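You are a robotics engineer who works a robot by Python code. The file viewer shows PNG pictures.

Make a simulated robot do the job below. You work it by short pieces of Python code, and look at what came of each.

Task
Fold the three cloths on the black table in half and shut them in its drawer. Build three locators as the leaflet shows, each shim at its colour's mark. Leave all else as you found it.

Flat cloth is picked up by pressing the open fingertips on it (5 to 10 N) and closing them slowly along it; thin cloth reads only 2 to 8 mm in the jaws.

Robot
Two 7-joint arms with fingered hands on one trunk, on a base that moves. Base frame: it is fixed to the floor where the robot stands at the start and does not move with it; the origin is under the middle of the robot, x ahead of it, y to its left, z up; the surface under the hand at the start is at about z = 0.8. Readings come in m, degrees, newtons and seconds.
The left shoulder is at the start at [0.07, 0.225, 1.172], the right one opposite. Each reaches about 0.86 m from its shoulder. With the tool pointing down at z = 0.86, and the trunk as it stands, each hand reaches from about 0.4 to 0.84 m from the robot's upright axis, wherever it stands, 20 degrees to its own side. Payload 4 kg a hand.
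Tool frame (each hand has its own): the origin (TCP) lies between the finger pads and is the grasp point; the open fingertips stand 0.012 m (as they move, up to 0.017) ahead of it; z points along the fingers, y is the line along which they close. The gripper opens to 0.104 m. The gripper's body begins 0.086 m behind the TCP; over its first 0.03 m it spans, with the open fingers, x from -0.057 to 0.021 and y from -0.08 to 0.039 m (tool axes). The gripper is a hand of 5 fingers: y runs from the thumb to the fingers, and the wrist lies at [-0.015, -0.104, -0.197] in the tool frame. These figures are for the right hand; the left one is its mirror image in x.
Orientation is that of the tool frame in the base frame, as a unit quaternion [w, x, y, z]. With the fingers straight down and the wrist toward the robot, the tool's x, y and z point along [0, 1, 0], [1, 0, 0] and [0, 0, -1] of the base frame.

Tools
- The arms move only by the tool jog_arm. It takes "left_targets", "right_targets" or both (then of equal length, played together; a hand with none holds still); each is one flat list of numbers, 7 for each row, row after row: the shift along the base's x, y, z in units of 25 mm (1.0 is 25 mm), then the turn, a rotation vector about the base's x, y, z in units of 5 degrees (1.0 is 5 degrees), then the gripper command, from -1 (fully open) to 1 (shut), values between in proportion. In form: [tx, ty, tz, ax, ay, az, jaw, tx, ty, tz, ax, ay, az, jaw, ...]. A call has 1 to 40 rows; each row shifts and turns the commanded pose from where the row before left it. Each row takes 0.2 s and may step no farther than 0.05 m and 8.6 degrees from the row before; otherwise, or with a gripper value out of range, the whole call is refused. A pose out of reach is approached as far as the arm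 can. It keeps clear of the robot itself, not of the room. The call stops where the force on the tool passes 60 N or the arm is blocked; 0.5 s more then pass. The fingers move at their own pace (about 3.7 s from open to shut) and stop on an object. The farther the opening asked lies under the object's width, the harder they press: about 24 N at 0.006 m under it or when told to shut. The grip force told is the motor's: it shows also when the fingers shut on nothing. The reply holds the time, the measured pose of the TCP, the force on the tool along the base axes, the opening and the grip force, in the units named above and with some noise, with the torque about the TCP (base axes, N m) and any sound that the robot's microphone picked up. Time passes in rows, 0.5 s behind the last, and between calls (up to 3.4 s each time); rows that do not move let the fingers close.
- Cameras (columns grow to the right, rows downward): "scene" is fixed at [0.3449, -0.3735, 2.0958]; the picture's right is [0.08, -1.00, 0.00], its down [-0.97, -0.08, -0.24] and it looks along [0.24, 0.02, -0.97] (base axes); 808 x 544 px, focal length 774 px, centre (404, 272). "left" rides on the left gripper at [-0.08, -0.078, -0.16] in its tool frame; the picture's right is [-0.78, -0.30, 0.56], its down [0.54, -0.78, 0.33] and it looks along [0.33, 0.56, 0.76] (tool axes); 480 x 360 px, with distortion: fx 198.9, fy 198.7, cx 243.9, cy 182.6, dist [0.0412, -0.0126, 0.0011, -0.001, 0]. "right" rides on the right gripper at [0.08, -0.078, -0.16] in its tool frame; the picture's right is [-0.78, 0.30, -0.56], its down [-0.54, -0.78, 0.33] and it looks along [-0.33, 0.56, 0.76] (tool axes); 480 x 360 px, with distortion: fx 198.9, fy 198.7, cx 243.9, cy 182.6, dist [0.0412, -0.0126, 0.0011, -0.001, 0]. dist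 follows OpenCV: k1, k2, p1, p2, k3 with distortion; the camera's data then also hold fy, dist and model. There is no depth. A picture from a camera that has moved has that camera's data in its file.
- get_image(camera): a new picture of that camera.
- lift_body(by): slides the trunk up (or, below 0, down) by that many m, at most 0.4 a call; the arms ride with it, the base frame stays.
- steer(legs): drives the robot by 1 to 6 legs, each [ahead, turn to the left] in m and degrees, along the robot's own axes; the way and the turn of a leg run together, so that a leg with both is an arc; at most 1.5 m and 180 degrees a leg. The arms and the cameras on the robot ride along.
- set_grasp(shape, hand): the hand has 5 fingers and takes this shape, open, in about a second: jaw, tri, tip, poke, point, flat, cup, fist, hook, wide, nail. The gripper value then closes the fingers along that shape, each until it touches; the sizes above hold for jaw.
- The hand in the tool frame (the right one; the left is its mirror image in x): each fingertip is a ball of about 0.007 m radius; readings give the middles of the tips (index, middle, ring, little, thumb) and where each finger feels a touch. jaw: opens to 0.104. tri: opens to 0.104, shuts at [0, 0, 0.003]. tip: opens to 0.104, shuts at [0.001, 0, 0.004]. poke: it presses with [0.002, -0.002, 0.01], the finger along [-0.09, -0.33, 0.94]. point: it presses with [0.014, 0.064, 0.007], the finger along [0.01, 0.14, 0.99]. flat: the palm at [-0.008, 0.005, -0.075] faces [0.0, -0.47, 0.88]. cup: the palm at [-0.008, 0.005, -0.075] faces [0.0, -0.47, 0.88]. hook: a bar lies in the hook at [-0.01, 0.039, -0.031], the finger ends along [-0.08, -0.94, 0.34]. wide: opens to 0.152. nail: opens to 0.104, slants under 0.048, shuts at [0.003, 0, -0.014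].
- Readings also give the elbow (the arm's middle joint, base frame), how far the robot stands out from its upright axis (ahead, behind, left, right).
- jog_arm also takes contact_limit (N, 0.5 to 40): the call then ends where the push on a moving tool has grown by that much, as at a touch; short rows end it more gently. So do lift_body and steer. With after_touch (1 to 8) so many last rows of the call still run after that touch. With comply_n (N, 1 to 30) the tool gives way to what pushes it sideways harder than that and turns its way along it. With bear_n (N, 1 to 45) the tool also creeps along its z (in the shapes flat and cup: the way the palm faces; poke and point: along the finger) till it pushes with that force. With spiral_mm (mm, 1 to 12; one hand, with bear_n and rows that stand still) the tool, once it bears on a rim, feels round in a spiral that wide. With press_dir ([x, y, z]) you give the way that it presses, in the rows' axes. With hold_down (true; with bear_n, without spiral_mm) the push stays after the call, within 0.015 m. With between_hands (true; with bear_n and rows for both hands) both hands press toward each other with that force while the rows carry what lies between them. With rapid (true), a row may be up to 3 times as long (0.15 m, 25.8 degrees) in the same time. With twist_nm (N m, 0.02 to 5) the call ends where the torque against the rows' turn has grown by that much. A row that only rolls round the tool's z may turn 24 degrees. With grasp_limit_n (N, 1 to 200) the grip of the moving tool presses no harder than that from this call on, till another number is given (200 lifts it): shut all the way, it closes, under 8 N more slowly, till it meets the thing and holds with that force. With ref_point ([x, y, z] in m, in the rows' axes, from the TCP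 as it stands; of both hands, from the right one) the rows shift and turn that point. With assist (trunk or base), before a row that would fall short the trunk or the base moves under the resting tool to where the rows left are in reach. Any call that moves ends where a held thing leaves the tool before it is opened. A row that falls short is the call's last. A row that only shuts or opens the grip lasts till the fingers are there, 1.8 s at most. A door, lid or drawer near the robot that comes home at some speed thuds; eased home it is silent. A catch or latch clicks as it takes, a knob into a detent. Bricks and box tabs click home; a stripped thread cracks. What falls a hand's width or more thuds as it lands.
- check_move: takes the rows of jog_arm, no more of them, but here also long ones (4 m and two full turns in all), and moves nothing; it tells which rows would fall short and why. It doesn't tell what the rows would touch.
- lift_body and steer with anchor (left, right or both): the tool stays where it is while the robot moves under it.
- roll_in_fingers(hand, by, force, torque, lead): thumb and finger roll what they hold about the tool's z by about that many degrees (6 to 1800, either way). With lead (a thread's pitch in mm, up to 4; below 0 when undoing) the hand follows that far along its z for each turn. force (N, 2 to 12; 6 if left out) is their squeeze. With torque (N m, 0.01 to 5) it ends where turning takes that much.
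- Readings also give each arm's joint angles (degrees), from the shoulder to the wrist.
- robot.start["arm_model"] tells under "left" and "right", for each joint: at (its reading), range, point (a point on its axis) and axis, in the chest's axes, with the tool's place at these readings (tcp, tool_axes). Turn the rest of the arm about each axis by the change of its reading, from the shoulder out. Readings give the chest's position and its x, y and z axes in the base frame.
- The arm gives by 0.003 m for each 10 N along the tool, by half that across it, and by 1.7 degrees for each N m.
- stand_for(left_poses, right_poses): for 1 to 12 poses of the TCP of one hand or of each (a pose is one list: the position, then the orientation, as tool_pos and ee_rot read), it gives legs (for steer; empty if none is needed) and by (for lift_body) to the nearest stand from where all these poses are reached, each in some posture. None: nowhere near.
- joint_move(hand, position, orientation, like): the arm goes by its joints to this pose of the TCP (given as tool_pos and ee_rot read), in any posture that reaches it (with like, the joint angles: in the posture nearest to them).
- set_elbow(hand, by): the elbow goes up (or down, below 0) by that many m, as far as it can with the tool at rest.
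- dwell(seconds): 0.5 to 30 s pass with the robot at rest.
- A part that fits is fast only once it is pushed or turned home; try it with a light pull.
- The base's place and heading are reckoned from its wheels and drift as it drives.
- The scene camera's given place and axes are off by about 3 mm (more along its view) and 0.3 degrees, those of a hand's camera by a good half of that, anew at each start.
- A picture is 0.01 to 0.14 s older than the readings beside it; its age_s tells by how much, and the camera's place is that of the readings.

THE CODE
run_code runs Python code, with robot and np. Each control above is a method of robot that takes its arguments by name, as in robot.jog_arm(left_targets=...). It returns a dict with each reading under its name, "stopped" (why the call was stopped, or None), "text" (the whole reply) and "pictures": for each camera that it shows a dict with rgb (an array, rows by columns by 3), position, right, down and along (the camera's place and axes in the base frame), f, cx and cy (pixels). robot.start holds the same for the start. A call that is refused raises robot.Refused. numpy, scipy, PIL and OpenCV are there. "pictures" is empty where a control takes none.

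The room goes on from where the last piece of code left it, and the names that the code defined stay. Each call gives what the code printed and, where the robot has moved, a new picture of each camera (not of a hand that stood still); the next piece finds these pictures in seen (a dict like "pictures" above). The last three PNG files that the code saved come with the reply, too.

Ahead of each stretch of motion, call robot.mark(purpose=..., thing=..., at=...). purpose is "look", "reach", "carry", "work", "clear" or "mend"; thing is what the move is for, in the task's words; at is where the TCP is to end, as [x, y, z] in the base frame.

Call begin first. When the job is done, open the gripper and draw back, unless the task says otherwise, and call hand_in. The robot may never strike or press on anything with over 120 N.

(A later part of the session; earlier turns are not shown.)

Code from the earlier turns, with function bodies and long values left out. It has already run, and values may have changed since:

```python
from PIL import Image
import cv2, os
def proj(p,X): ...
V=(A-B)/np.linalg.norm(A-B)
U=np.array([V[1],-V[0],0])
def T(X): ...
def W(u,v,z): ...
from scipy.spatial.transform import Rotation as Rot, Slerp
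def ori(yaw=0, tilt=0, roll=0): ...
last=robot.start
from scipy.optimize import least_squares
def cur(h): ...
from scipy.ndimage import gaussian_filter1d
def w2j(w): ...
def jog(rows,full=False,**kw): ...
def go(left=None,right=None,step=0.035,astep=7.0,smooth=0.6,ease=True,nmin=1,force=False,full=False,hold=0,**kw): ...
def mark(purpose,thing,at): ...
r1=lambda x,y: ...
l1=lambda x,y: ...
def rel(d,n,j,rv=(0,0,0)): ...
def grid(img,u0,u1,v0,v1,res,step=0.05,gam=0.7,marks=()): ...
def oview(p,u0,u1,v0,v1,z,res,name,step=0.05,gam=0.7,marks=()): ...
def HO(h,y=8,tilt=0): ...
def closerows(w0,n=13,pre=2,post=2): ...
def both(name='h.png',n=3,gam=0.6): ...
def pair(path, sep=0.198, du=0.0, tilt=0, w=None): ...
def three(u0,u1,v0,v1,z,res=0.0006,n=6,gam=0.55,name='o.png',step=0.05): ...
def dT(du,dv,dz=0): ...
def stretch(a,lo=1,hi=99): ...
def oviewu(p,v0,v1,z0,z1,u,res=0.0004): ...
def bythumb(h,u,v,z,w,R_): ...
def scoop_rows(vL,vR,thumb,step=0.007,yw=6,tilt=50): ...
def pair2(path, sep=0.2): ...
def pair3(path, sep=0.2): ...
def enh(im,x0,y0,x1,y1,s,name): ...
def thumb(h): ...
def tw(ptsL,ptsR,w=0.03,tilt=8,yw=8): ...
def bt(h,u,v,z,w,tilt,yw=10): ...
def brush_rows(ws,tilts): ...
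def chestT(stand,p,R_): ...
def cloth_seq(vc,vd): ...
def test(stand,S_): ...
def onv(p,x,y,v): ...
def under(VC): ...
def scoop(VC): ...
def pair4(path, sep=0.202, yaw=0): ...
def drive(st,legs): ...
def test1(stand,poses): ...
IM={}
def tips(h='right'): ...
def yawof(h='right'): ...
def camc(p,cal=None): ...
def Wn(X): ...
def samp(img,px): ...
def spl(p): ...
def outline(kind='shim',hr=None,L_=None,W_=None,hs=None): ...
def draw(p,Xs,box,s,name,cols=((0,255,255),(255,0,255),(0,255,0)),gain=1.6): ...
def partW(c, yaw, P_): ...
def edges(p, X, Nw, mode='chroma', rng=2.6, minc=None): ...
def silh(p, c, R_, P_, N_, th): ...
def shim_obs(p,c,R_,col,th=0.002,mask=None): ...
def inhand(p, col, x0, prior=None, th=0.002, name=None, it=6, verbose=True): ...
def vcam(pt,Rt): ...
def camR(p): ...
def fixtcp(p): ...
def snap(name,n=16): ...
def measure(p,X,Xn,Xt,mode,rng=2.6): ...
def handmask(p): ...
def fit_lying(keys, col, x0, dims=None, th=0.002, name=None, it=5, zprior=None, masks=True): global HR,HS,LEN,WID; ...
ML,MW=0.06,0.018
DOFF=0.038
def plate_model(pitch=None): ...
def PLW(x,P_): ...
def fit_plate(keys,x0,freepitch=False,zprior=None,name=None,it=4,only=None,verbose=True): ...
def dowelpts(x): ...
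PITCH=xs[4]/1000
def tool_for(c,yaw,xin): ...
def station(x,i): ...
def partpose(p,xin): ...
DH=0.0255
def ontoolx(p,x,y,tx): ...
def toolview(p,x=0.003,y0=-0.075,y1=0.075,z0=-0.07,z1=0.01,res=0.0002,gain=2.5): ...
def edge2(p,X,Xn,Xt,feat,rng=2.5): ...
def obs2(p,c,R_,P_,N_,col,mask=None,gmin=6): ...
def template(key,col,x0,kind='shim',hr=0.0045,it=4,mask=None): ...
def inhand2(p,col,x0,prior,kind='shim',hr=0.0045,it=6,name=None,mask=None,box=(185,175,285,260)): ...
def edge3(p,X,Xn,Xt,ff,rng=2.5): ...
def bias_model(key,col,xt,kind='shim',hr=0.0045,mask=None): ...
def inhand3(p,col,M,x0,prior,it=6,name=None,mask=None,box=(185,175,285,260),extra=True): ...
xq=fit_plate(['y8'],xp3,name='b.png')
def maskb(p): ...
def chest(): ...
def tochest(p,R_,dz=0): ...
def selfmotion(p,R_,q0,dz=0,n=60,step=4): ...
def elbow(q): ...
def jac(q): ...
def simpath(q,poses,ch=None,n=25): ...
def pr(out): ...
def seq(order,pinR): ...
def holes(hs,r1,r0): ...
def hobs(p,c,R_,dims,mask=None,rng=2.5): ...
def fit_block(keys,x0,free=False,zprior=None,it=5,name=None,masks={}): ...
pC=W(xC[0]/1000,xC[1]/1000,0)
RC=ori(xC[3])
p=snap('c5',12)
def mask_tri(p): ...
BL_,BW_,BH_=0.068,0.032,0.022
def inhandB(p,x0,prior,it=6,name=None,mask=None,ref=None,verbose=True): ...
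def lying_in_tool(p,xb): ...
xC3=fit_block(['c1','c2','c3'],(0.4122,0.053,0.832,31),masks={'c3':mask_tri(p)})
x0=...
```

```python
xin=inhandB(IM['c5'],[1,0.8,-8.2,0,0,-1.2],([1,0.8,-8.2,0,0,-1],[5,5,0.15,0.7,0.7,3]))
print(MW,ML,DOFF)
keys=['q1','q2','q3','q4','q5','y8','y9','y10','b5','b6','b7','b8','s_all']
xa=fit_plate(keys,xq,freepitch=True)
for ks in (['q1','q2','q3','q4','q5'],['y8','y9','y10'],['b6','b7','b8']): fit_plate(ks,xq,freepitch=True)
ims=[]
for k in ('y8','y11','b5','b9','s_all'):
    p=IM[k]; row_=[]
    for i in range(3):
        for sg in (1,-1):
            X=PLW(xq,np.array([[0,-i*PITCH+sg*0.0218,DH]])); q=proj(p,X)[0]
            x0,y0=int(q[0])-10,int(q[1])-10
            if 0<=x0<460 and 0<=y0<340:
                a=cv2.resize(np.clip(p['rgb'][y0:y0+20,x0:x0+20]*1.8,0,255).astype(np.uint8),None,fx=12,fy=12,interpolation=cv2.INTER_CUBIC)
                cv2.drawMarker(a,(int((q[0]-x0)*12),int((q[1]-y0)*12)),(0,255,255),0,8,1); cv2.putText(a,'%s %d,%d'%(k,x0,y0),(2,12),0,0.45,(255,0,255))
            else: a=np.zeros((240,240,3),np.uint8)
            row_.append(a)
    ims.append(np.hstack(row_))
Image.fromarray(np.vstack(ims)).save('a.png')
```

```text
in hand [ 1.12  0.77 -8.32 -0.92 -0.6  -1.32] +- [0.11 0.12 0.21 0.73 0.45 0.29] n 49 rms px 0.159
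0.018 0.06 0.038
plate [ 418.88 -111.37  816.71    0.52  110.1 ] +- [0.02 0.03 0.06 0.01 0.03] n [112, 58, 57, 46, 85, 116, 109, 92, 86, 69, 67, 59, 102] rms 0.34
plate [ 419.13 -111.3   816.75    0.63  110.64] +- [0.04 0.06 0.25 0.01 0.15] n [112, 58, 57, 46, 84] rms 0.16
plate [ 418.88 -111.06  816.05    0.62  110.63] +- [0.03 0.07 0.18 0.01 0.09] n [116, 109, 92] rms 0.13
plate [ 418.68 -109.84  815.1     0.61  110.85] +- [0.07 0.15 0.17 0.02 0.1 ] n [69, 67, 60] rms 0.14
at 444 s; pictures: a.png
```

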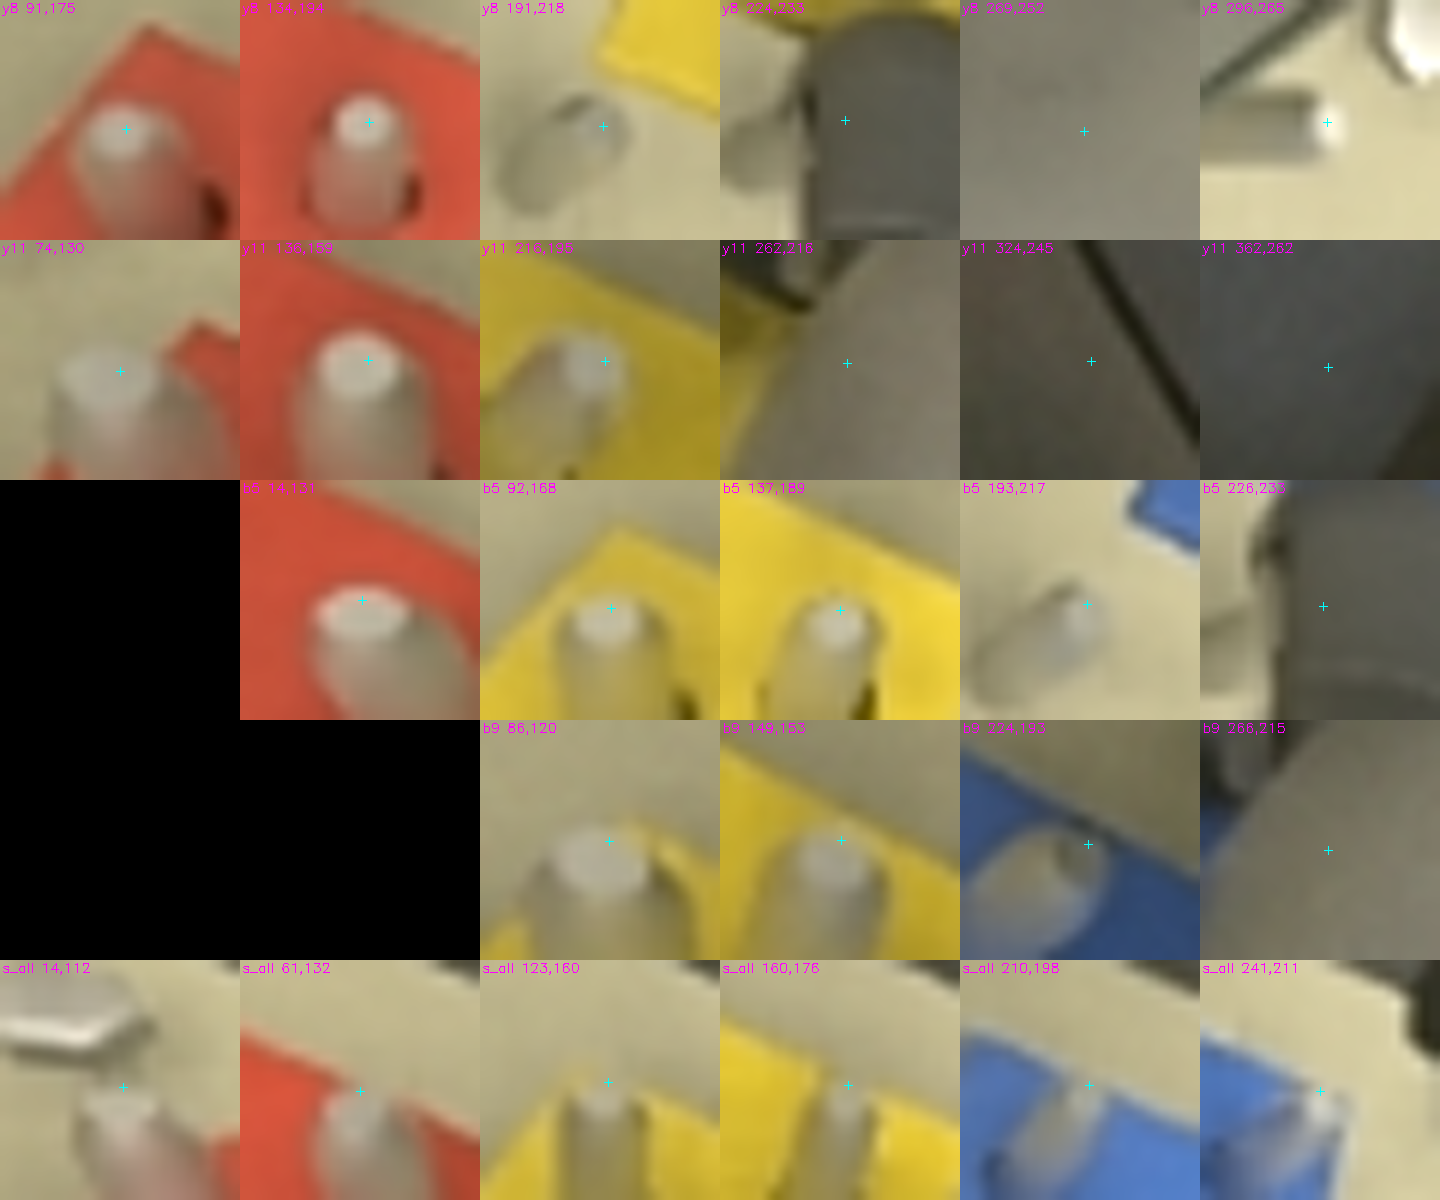

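```python
picks={'y8':{(0,1):(118,130),(0,-1):(124,121),(2,-1):(128,126)},
'y11':{(0,1):(110,140),(0,-1):(120,125),(1,1):(114,126)},
'b5':{(0,-1):(122,134),(1,1):(127,141),(1,-1):(120,144),(2,1):(123,132)},
'b9':{(1,1):(121,144),(1,-1):(113,140),(2,1):(117,137)},
's_all':{(0,1):(120,144),(0,-1):(112,152),(1,1):(122,140),(1,-1):(124,144),(2,1):(127,140),(2,-1):(122,148)}}
ob=[]
for k,d in picks.items():
    for (i,sg),(a,b) in d.items():
        q=proj(IM[k],PLW(xq,np.array([[0,-i*PITCH+sg*0.0218,DH]])))[0]; ob.append((k,i,sg,np.array([int(q[0])-10+a/12,int(q[1])-10+b/12])))
PITCH=0.1106
XP={k:fit_plate([k],[418.9,-111,816,0.62]) for k in picks}
def res(y): return np.concatenate([proj(IM[k],PLW(XP[k],np.array([[y[0]/1000,-i*PITCH+sg*y[3]/2000+y[1]/1000,y[2]/1000]])))[0]-m for k,i,sg,m in ob])
s_=least_squares(res,[0,0,27,44]); print(s_.x.round(2),np.sqrt(np.mean(s_.fun**2)).round(2)); print(s_.fun.reshape(-1,2).round(1).T)
```

```text
plate [ 418.79 -111.16  816.04    0.62] +- [0.05 0.06 0.16 0.02] n [116] rms 0.1
plate [ 418.79 -110.9   816.14    0.63] +- [0.03 0.04 0.1  0.02] n [88] rms 0.08
plate [ 418.64 -110.45  814.89    0.6 ] +- [0.1  0.07 0.23 0.03] n [86] rms 0.1
plate [ 418.58 -110.17  815.49    0.6 ] +- [0.12 0.06 0.16 0.05] n [58] rms 0.13
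plate [ 418.88 -110.39  814.65    0.64] +- [0.11 0.09 0.24 0.02] n [102] rms 0.11
[ 0.16  0.12 25.81 44.26] 0.16
[[ 0.   0.   0.  -0.1 -0.1  0.1  0.   0.1 -0.2 -0.  -0.  -0.  -0.  -0.1  0.4  0.2  0.1 -0.2 -0.4]
 [-0.   0.2 -0.  -0.3  0.1 -0.   0.1  0.  -0.1  0.3 -0.1  0.   0.3  0.2 -0.2 -0.1 -0.3  0.  -0.2]]
at 444 s; pictures: none, as the robot has not moved
```

```python
PITCH=0.110; ML=0.05967; MW=0.0179; DOFF=0.03795; DH=0.0257
def dowelpts(x,r=0.004):
    a=np.linspace(0,2*np.pi,14,endpoint=False); out=[]
    for i in range(3):
        for sg in (1,-1):
            for z,rr in ((0.002,r),(DH,0.0023)): out+=[[rr*np.cos(t),-i*PITCH+sg*0.022+0.0001+rr*np.sin(t),z] for t in a]
    return PLW(x,np.array(out))
for k in ('q1','y8','b5','b7'):
    xq=fit_plate([k],[418.9,-111,817,0.62]); print([ (station(xq,i)*1000).round(1) for i in range(3)])
st=station(xq,2)
pt,Rt=tool_for((st[0],st[1],0.905),0.62,xin)
p0,R0=cur('right')
way=[(W(0.392,0.03,0.895),ori(25),0.0),(W(0.405,-0.2,0.90),Rt,0.0),(pt,Rt,0.0)]
pr(simpath(last['right_joint angles'],[w[:2] for w in way]+[(pt-[0,0,0.07],Rt)]))
r=go(right=way,step=0.035,smooth=0.8,hold=1)
p=snap('c6',16)
xi=inhandB(p,xin,(xin,[5,5,0.15,0.7,0.7,3]),name='a.png')
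xq=fit_plate(['c6'],xq,name='b.png'); print(station(xq,2),partpose(p,xi))
```

```text
plate [ 418.82 -111.05  818.52    0.62] +- [0.06 0.13 0.21 0.02] n [113] rms 0.11
[array([ 418.8, -111. ,  818.5]), array([ 420. , -221. ,  818.5]), array([ 421.2, -331. ,  818.5])]
plate [ 418.59 -111.45  817.43    0.62] +- [0.04 0.06 0.16 0.02] n [116] rms 0.1
[array([ 418.6, -111.5,  817.4]), array([ 419.8, -221.4,  817.4]), array([ 421. , -331.4,  817.4])]
plate [ 418.38 -111.28  816.21    0.6 ] +- [0.1  0.07 0.23 0.03] n [86] rms 0.1
[array([ 418.4, -111.3,  816.2]), array([ 419.5, -221.3,  816.2]), array([ 420.7, -331.3,  816.2])]
plate [ 418.18 -111.07  816.43    0.63] +- [0.11 0.06 0.19 0.04] n [67] rms 0.11
[array([ 418.2, -111.1,  816.4]), array([ 419.4, -221.1,  816.4]), array([ 420.6, -331.1,  816.4])]
   [ -3.  39.  -1. 110.  25. -67.  24.] smin 0.122 margin 34 err 0.0000 [ 0.09 -0.24  1.05]
   [-28.  42.  32. 106.  34. -62.  26.] smin 0.117 margin 33 err 0.0000 [ 0.01 -0.32  1.09]
   [-36.  46.  44.  87.  54. -52.   4.] smin 0.096 margin 30 err 0.0000 [ 0.01 -0.35  1.12]
   [-29.  44.  35.  77.  53. -43.  -0.] smin 0.081 margin 31 err 0.0000 [ 0.02 -0.33  1.1 ]
t 447.3 stopped: None
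  right T [ 0.4199 -0.3324  0.8972] F [0.2, 1.0, -2.8] M [-0.12, 0.2, -0.18] w 0.0288 grip 20.4 q [-35.6, 46.0, 44.2, 87.4, 53.7, -51.8, 3.9]
  | right_touch: [[0.0088, 0.0179, 0.0043], [-0.0096, 0.0183, 0.0024], -, -, [0.0002, -0.014, 0.0019]]
  | right joints allow a turn about the tool's z of: [170.0, -90.0]
in hand [ 1.66  0.5  -8.42 -1.22 -0.72  0.42] +- [0.1  0.11 0.19 0.57 0.45 0.29] n 49 rms px 0.199
plate [ 418.09 -111.37  817.26    0.63] +- [0.11 0.06 0.22 0.03] n [88] rms 0.12
[ 0.4205 -0.3314  0.8173] (array([ 421.14, -330.25,  905.94]), -0.75, array([ 0.4, -0.5]))
at 447 s; pictures: scene, right, a.png, b.png
```

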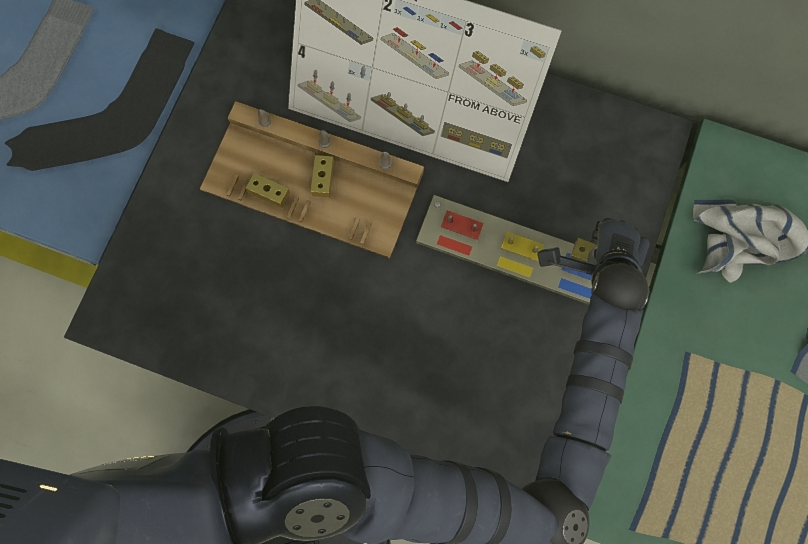

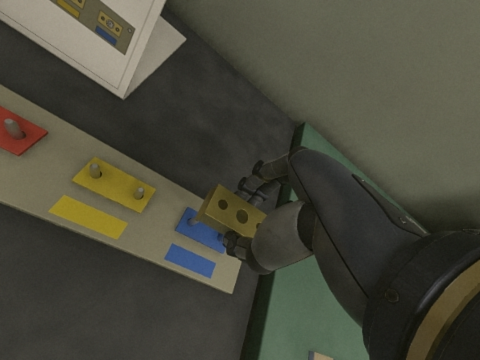

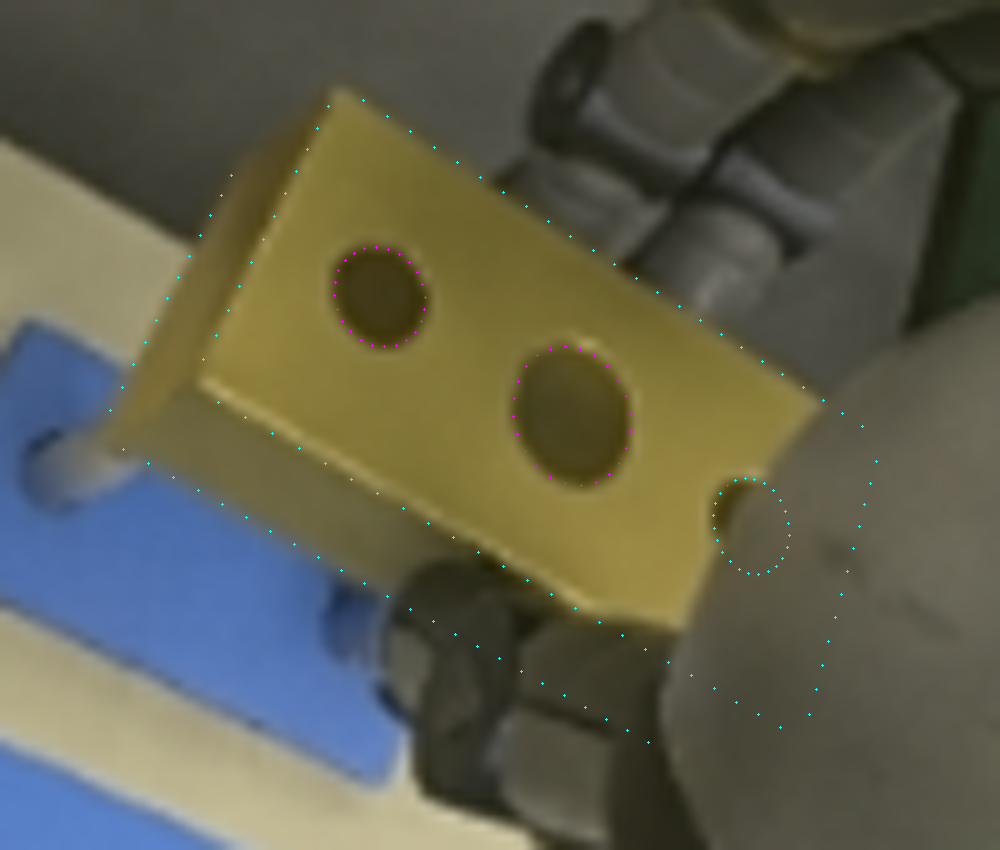

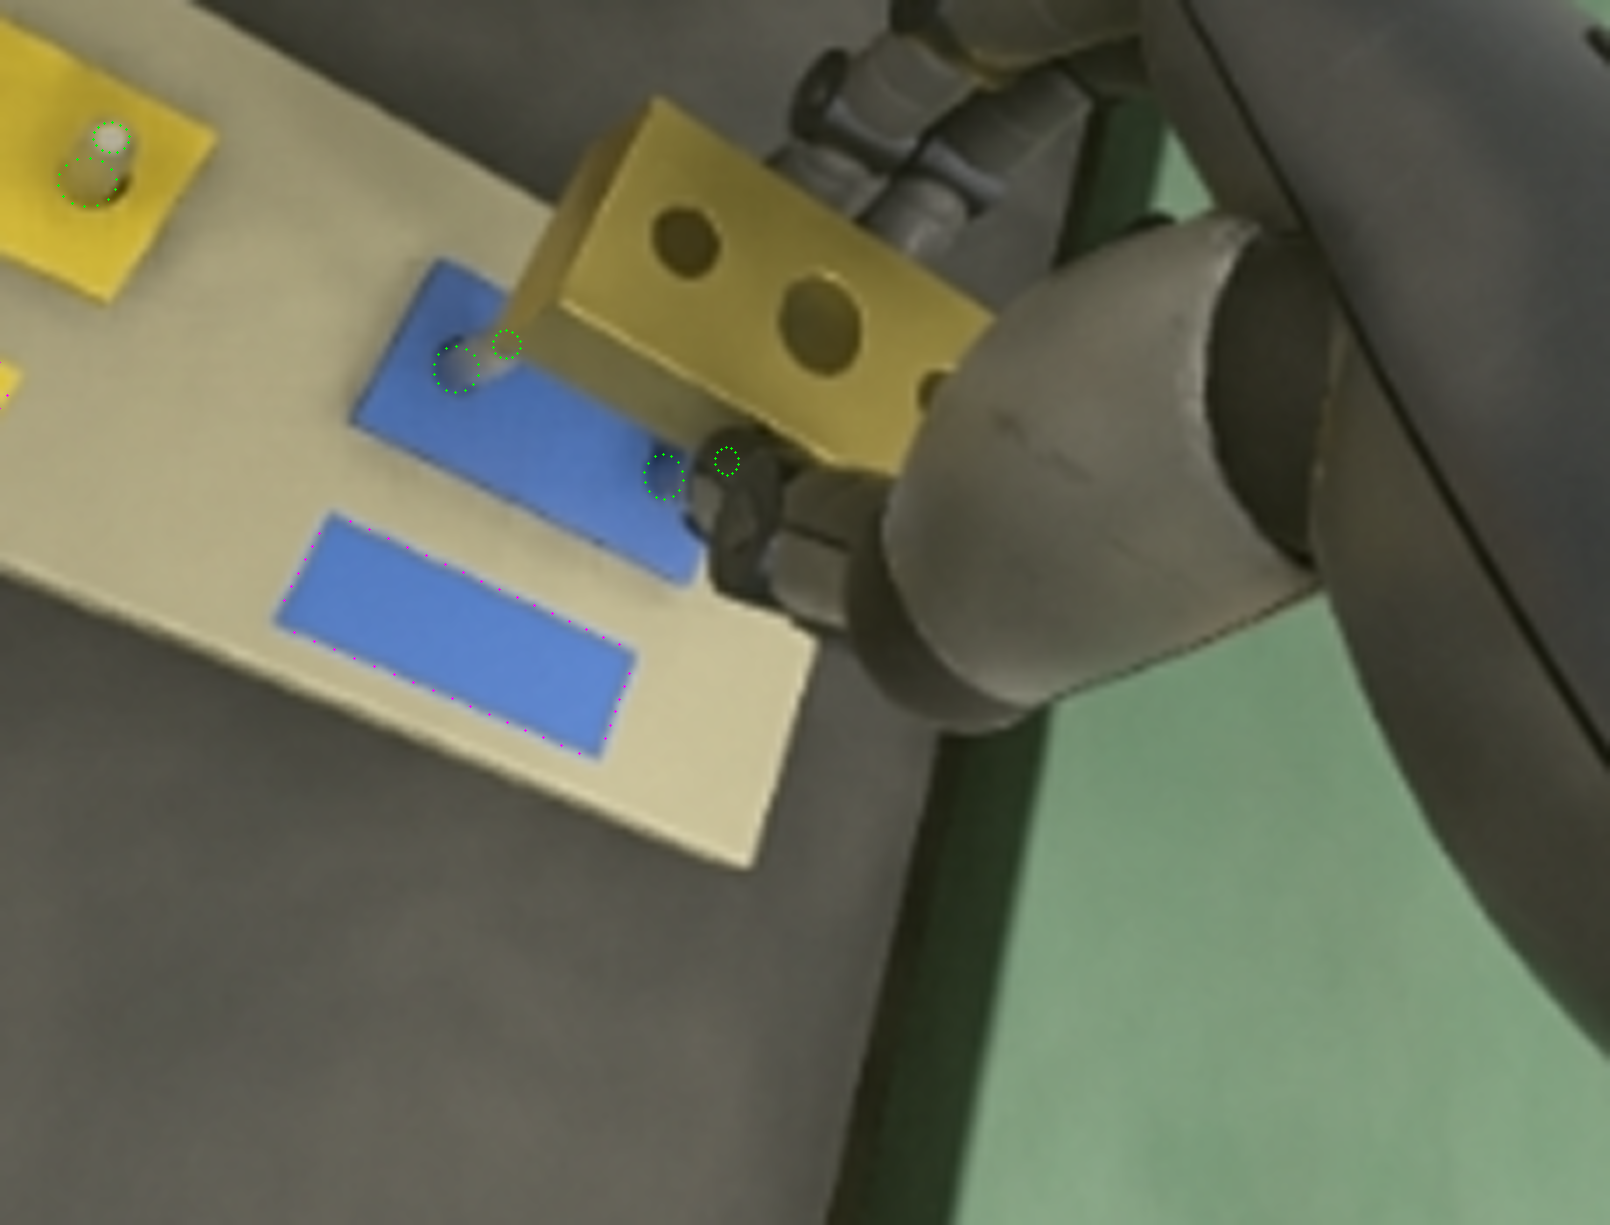

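```python
def blockmodel():
    Ph,Nh,lh=holes(0.044,0.00455,0.00645); Po,No,lo=outline(L_=BL_,W_=BW_); Po,No,lo=Po[:72],No[:72],lo[:72]
    k=(lo=='y+')|(lo=='x+'); kb=(lo=='x+')|(lo=='y-')
    return np.r_[Ph,Po[k],Po[kb]+[0,0,BH_]],np.r_[Nh,No[k],No[kb]],np.r_[lh,lo[k],np.char.add(lo[kb],'b')]
def absedge(p,X,Xn,Xt,rng=2.0):
    pc=camc(p); a=proj(pc,X); t=proj(pc,Xt)-a; t/=np.linalg.norm(t,axis=1,keepdims=True)
    n=np.stack([t[:,1],-t[:,0]],1); n*=np.sign(((proj(pc,Xn)-a)*n).sum(1))[:,None]
    ss=np.linspace(-rng,rng,41); c=0
    for dt in (-0.8,-0.4,0,0.4,0.8): c=c+samp(spl(p),a[:,None,:]+ss[None,:,None]*n[:,None,:]+dt*t[:,None,:])/5
    g=np.linalg.norm(np.gradient(gaussian_filter1d(c,2.5,axis=1,mode='nearest'),ss,axis=1),axis=2)
    k=np.argmax(g[:,3:-3],1)+3; i=np.arange(len(a)); y0,y1,y2=g[i,k-1],g[i,k],g[i,k+1]; den=y0-2*y1+y2
    off=ss[k]+np.where(den<0,0.5*(y0-y2)/np.where(den<0,den,-1),0).clip(-1,1)*(ss[1]-ss[0])
    return a+off[:,None]*n,n,np.where((k>3)&(k<37),y1,0)
def inhandB2(p,x0,prior,it=6,name=None,mask=None):
    pt,Rt=p['tcp']; x=np.r_[x0,np.zeros(4)]; hm=mask or mask_tri(p); P_,N_,lab=blockmodel(); Tn=np.cross([0,0,1],N_)
    pose=lambda x:(pt+Rt.apply(x[:3]/1000),Rt*Rot.from_rotvec(x[3:6],degrees=True)); E=['y+','x+','x+b','y-b']; A=np.stack([lab==l for l in E],1).astype(float)
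    for i in range(it):
        c,R_=pose(x); f=lambda A:c+R_.apply(A)
        m,n,g=absedge(p,f(P_),f(P_+N_*0.001),f(P_+Tn*0.001)); ok=(g>9)&~hm(proj(camc(p),f(P_)))
        okh,mh,nh,_=hobs(p,c,R_,(0.044,0.00455,0.00645),hm); ok[:72]=okh; m[:72]=mh; n[:72]=nh
        def res(x):
            c,R_=pose(x); e=(((proj(camc(p),c+R_.apply(P_[ok]))-m[ok])*n[ok]).sum(1)+A[ok]@x[6:])/np.where(np.arange(len(P_))<72,0.15,0.25)[ok]
            return np.r_[e,(x[:6]-np.array(prior[0]))/np.array(prior[1]),x[6:]/0.25]
        s_=least_squares(res,x,loss='soft_l1'); x=s_.x
    sd=np.sqrt(np.diag(np.linalg.inv(s_.jac.T@s_.jac)))
    print('in hand',np.round(x,2),'+-',np.round(sd[:6],2),'n',[int((ok&(lab==l)).sum()) for l in ['h+','h0']+E],'rms',round(float(np.sqrt(np.mean(s_.fun**2))),2))
    if name:
        c,R_=pose(x); draw(p,[c+R_.apply(P_),c+R_.apply(P_[ok])],(185,175,285,260),10,name)
    return x[:6]
for k in ('c3','c4','c5','c6'):
    x0=lying_in_tool(IM[k],xC3) if k in ('c3','c4') else xin
    xi=inhandB2(IM[k],x0,(x0,[5,5,0.2,3,3,3]),name='a.png')
```

```text
in hand [-0.02  0.11 -5.79  0.22 -0.22 -0.23  0.07 -0.25  0.22  0.04] +- [0.1  0.11 0.19 0.56 0.42 0.24] n [24, 24, 20, 12, 4, 3] rms 0.65
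in hand [ 0.89  0.73 -8.66  0.54 -0.44 -1.01  0.07 -0.18  0.25  0.01] +- [0.24 0.25 0.49 0.55 0.49 0.27] n [24, 24, 21, 11, 3, 5] rms 0.82
in hand [ 1.17  0.7  -8.45 -0.94 -0.65 -1.33 -0.18 -0.3  -0.03  0.19] +- [0.12 0.13 0.23 0.64 0.39 0.24] n [24, 24, 21, 10, 5, 3] rms 0.86
in hand [ 1.67  0.48 -8.46 -1.09 -1.07  0.59 -0.14  0.02 -0.    0.13] +- [0.12 0.13 0.23 0.59 0.42 0.25] n [24, 24, 21, 12, 12, 11] rms 0.98
at 447 s; pictures: a.png
```

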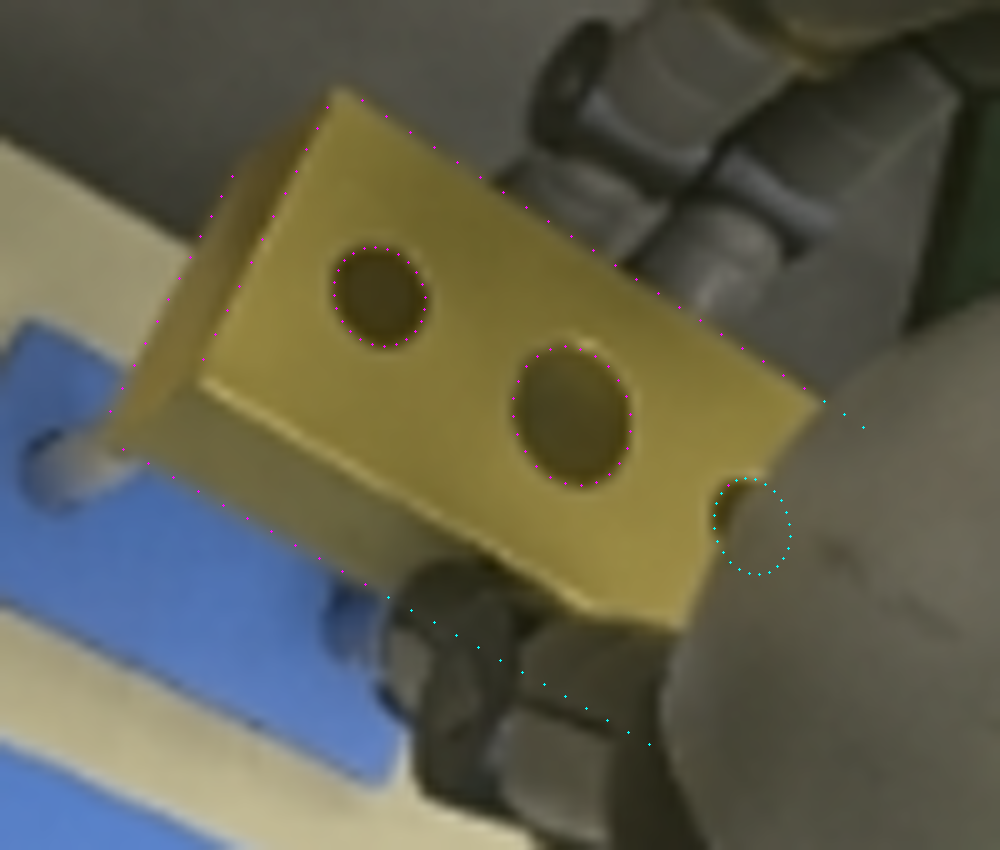

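```python
xin=xi.copy(); st=station(xq,2)
pt,Rt=tool_for((st[0],st[1],0.868),0.62,xin)
r=go(right=[(pt,Rt,0.0)],step=0.015,hold=1)
p=snap('c7',16)
xi=inhandB2(p,xin,(xin,[5,5,0.2,3,3,3]),name='a.png')
xq=fit_plate(['c7'],xq); 
def blockerr(p,xi,xq,i):
    pt,Rt=p['tcp']; c=pt+Rt.apply(np.array(xi[:3])/1000); R_=Rt*Rot.from_rotvec(xi[3:],degrees=True)
    b=T(c+R_.apply([0,0,BH_])); st=station(xq,i); e=(R_*ori(xq[3]).inv()).as_rotvec(degrees=True)
    print('bottom centre minus station mm',((b-st)*1000).round(2),'turn about u,v,z',np.round([e@U,e@V,e[2]],2))
    return b-st,e
d,e=blockerr(p,xi,xq,2)
```

```text
t 448.7 stopped: None
  right T [ 0.42   -0.3326  0.8591] F [-0.4, 0.2, -2.3] M [0.01, 0.26, -0.11] w 0.0281 grip 19.8 q [-32.5, 45.0, 39.5, 81.4, 55.9, -46.8, -1.6]
  | right_touch: [[0.0074, 0.0184, 0.0032], [-0.0091, 0.0165, 0.0039], -, -, [0.0009, -0.0144, 0.0024]]
  | right joints allow a turn about the tool's z of: [160.0, -80.0]
in hand [ 1.14  0.5  -8.53  0.31  0.72  0.83 -0.06  0.04 -0.    0.02] +- [0.1  0.11 0.2  0.53 0.37 0.22] n [24, 24, 21, 12, 10, 11] rms 0.77
plate [ 418.27 -111.06  816.54    0.66] +- [0.1  0.06 0.22 0.03] n [79] rms 0.11
bottom centre minus station mm [-0.02  0.67 29.24] turn about u,v,z [ 1.66  1.18 -0.29]
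at 449 s; pictures: scene, right, a.png
```

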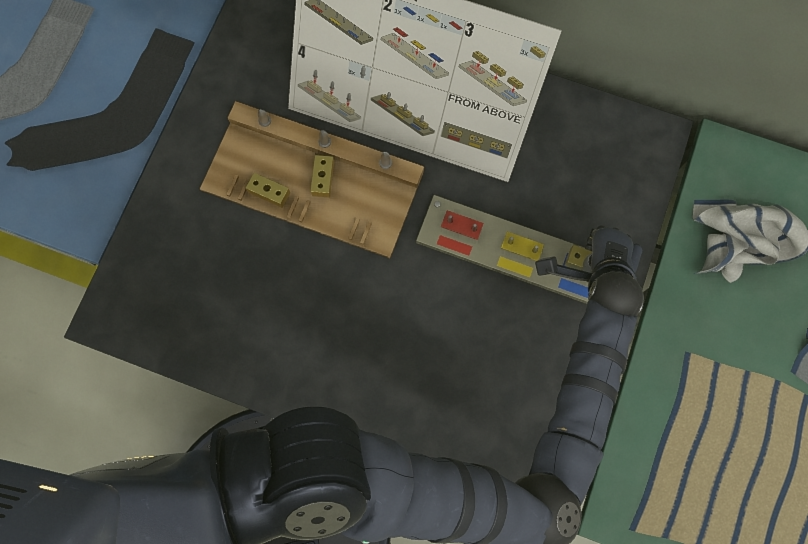

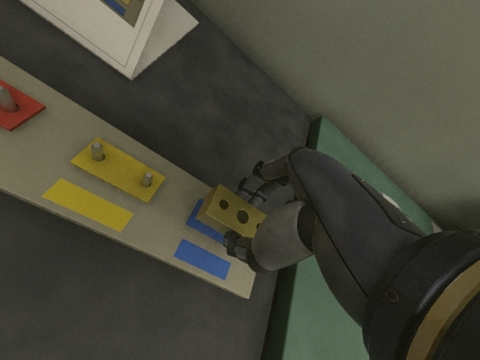

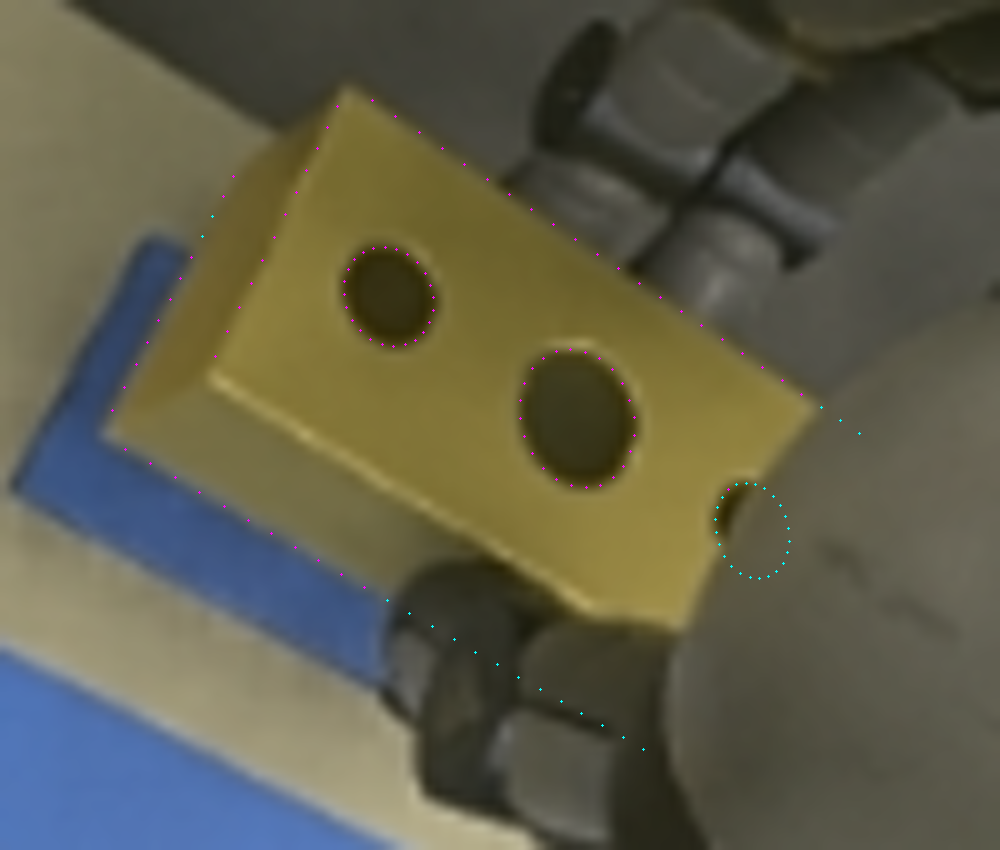

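```python
def corr_pose(p,xi,d,e,f=1.0,fr=0.6):
    p0,R0=cur('right'); pt,Rt=p['tcp']
    b=pt+Rt.apply(np.array(xi[:3])/1000+[0,0,BH_]); dR=Rot.from_rotvec(-np.array(e)*fr,degrees=True)
    return b+dR.apply(pt-b)-f*dT(d[0],d[1]),dR*Rt
p1,R1=corr_pose(p,xi,d,e)
print(T(p1),T(cur('right')[0]))
mark('carry','block',p1-[0,0,0.027])
r=go(right=[(p1-[0,0,0.002],R1,0.0),(p1-[0,0,0.0285],R1,0.0)],step=0.003,smooth=0,contact_limit=8)
p=snap('c8',8)
xi=inhandB2(p,xin,(xin,[5,5,0.5,3,3,3]),name='a.png')
d,e=blockerr(p,xi,xq,2)
```

```text
[ 0.4205 -0.3325  0.8592] [ 0.42   -0.3326  0.8591]
t 451.7 stopped: stopped in row 12 (right hand): the force on the tool changed by as much as was asked; the commanded pose now lies on the row's line, as far along as the tool got
  right T [ 0.42   -0.3321  0.8369] F [-0.9, 2.4, 1.1] M [-0.36, 0.29, -0.17] w 0.0278 grip 20.0 q [-31.0, 44.4, 36.3, 78.6, 55.1, -42.8, -2.4]
  | right_touch: [[0.0076, 0.0169, 0.0044], [-0.0094, 0.0172, 0.0043], -, -, [-0.0003, -0.0147, 0.0016]]
  | right joints allow a turn about the tool's z of: [150.0, -80.0]
  | stopped in row 12 (right hand): the force on the tool changed by as much as was asked; the commanded pose now lies on the row's line, as far along as the tool got
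in hand [ 0.7   0.11 -8.81  0.08 -0.64  0.34 -0.04 -0.15  1.52  0.36] +- [0.22 0.23 0.44 0.66 0.52 0.27] n [20, 24, 18, 12, 12, 11] rms 1.75
bottom centre minus station mm [-0.27 -0.14  7.15] turn about u,v,z [-0.31  0.15  0.2 ]
at 452 s; pictures: scene, right, a.png
```

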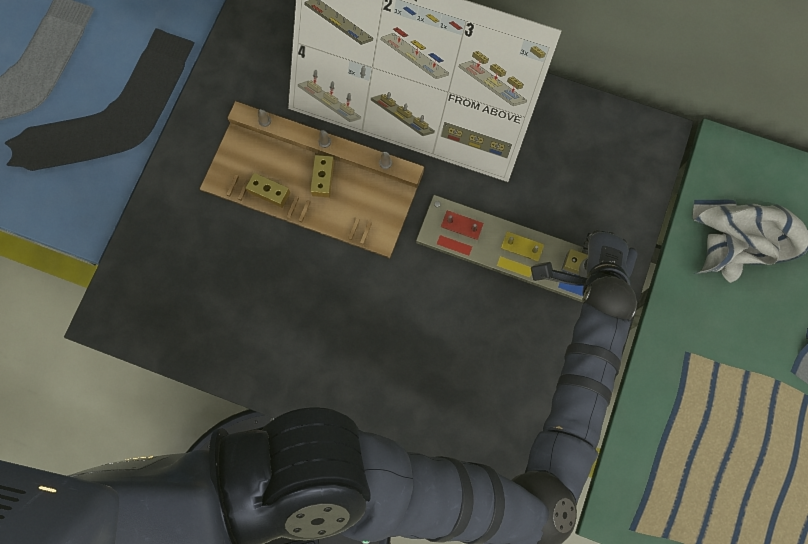

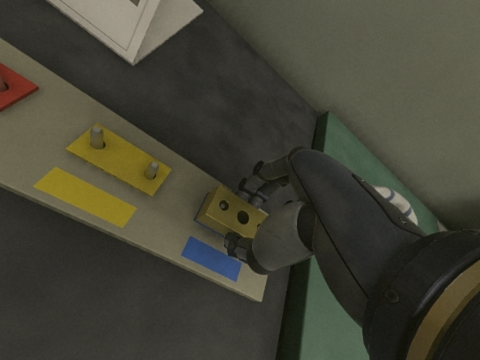

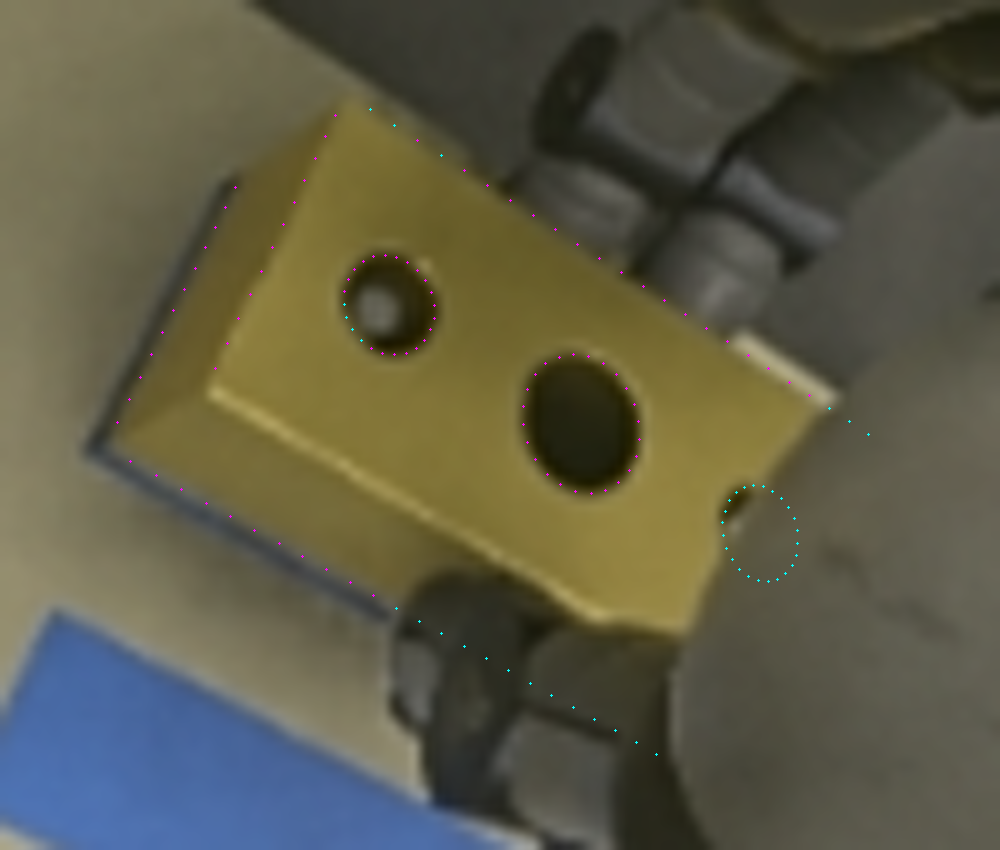

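```python
mark('work','block',cur('right')[0]-[0,0,0.004])
r=jog({'right':rel([0,0,0],8,1.0)},bear_n=20,grasp_limit_n=200)
p=snap('c9',8)
xi=inhandB2(p,xi,(xi,[5,5,1.5,3,3,3]),name='a.png')
d,e=blockerr(p,xi,xq,2)
print(T(p['tcp'][0]))
```

```text
t 453.5 stopped: None
  right T [ 0.4206 -0.332   0.8353] F [-5.5, 2.0, 16.8] M [-0.32, 0.35, -0.18] w 0.0276 grip 23.6 q [-30.1, 44.3, 35.7, 77.7, 54.5, -42.1, -2.4]
  | left_mean force: [-1.62, -0.14, 0.63]
  | right_mean force: [-4.44, 2.43, 13.49]
  | right_touch: [[0.0081, 0.0174, 0.0029], [-0.0087, 0.0154, 0.0027], -, -, [-0.0005, -0.0149, 0.0017]]
  | right joints allow a turn about the tool's z of: [150.0, -70.0]
in hand [  1.44  -1.27 -12.02  -0.05   1.73  -0.63   0.62  -0.17   0.76   0.14] +- [0.34 0.36 0.67 0.63 0.64 0.32] n [23, 24, 20, 12, 12, 11] rms 1.74
bottom centre minus station mm [-0.79  1.6   8.9 ] turn about u,v,z [ 1.74 -0.39  0.94]
[ 0.4212 -0.3315  0.8354]
at 454 s; pictures: scene, a.png
```

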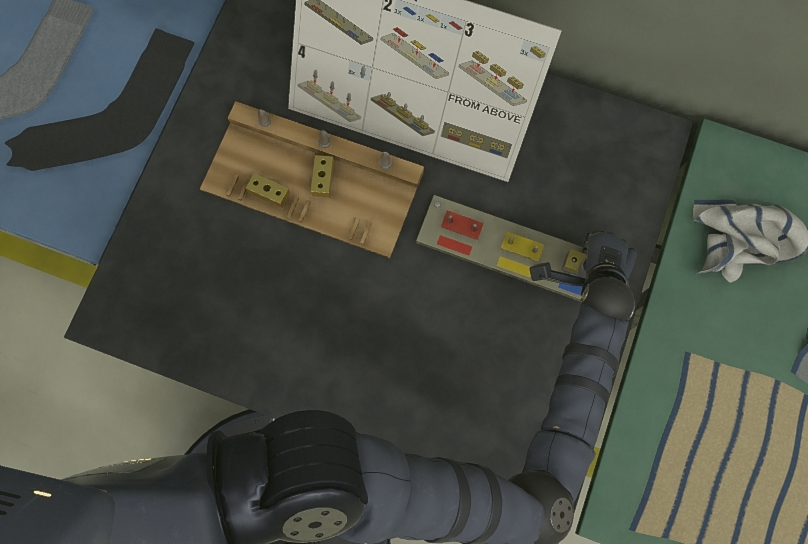

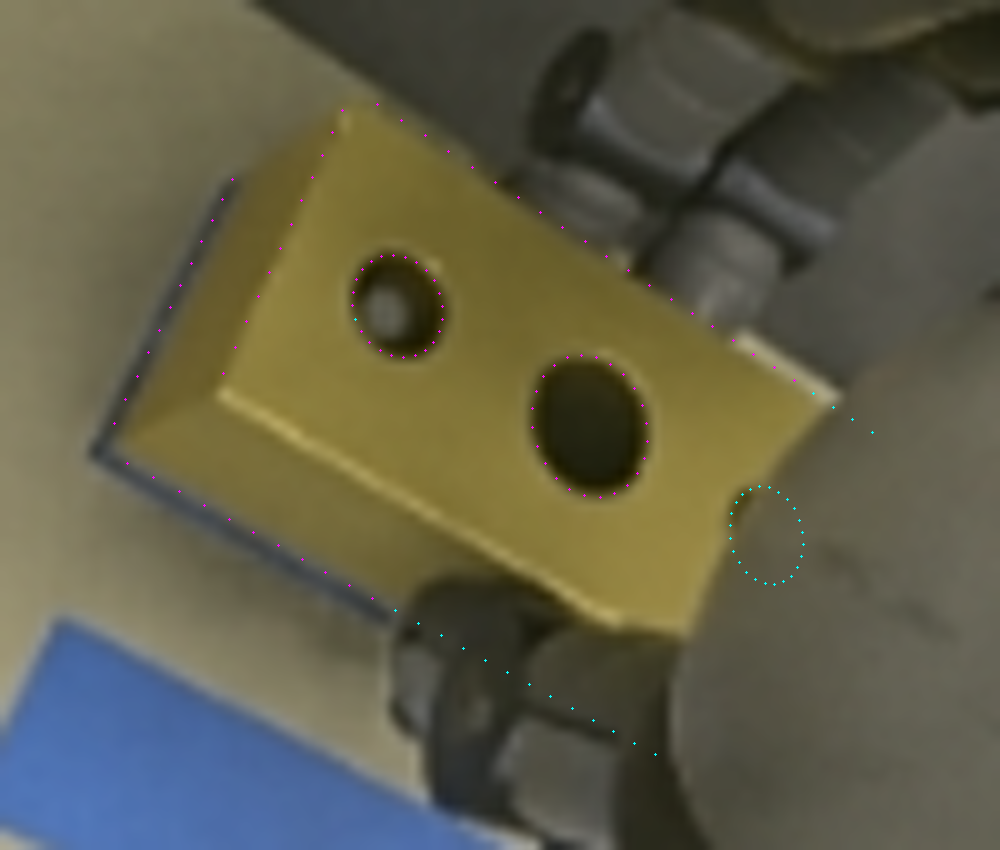

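```python
xB=fit_block(['b3'],(0.4172,0.149,0.832,105.9)); p=IM['b3']
cB=W(*xB[:3]/1000); O_=outline(L_=BL_,W_=BW_)[0][:72]
ims=[]
for h in (0.022,0.025):
    ims.append(draw(p,[cB+ori(xB[3]).apply(O_),cB+ori(xB[3]).apply(O_+[0,0,h])],(200,85,265,185),11,None,gain=2.2))
Image.fromarray(np.hstack(ims)).save('a.png')
xA=fit_block(['b3'],(0.358,0.2277,0.832,-4)); cA=W(*xA[:3]/1000)
ims=[]
for h in (0.022,0.025):
    ims.append(draw(p,[cA+ori(xA[3]).apply(O_),cA+ori(xA[3]).apply(O_+[0,0,h])],(20,60,185,185),6,None,gain=2.2))
Image.fromarray(np.hstack(ims)).save('b.png')
p=IM['c7']; st=station(xq,2); ims=[]
for k in ('c6','c7','c9'):
    p=IM[k]; x_=fit_plate([k],xq); st=station(x_,2); print(st)
    ims.append(draw(p,[W(*st)+ori(0.62).apply(O_),W(*st)+ori(0.62).apply(O_-[0,0,0.003])],(175,195,230,250),12,None,gain=2))
Image.fromarray(np.hstack(ims)).save('c.png')
```

```text
block [416.83 148.63 831.73 105.87  44.     4.56   6.43] +- [0.38 0.12 0.35 0.14 0.01 0.04 0.06] n [72] rms 0.13
block [358.31 227.93 831.9   -3.94  44.     4.69   6.57] +- [0.11 0.05 0.16 0.08 0.01 0.02 0.03] n [72] rms 0.1
plate [ 418.09 -111.37  817.26    0.63] +- [0.11 0.06 0.22 0.03] n [88] rms 0.12
[ 0.4205 -0.3314  0.8173]
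plate [ 418.27 -111.06  816.54    0.66] +- [0.1  0.06 0.22 0.03] n [79] rms 0.11
[ 0.4208 -0.331   0.8165]
plate [ 418.37 -111.08  816.8     0.64] +- [0.09 0.05 0.17 0.03] n [72] rms 0.11
[ 0.4208 -0.3311  0.8168]
at 454 s; pictures: a.png, b.png, c.png
```

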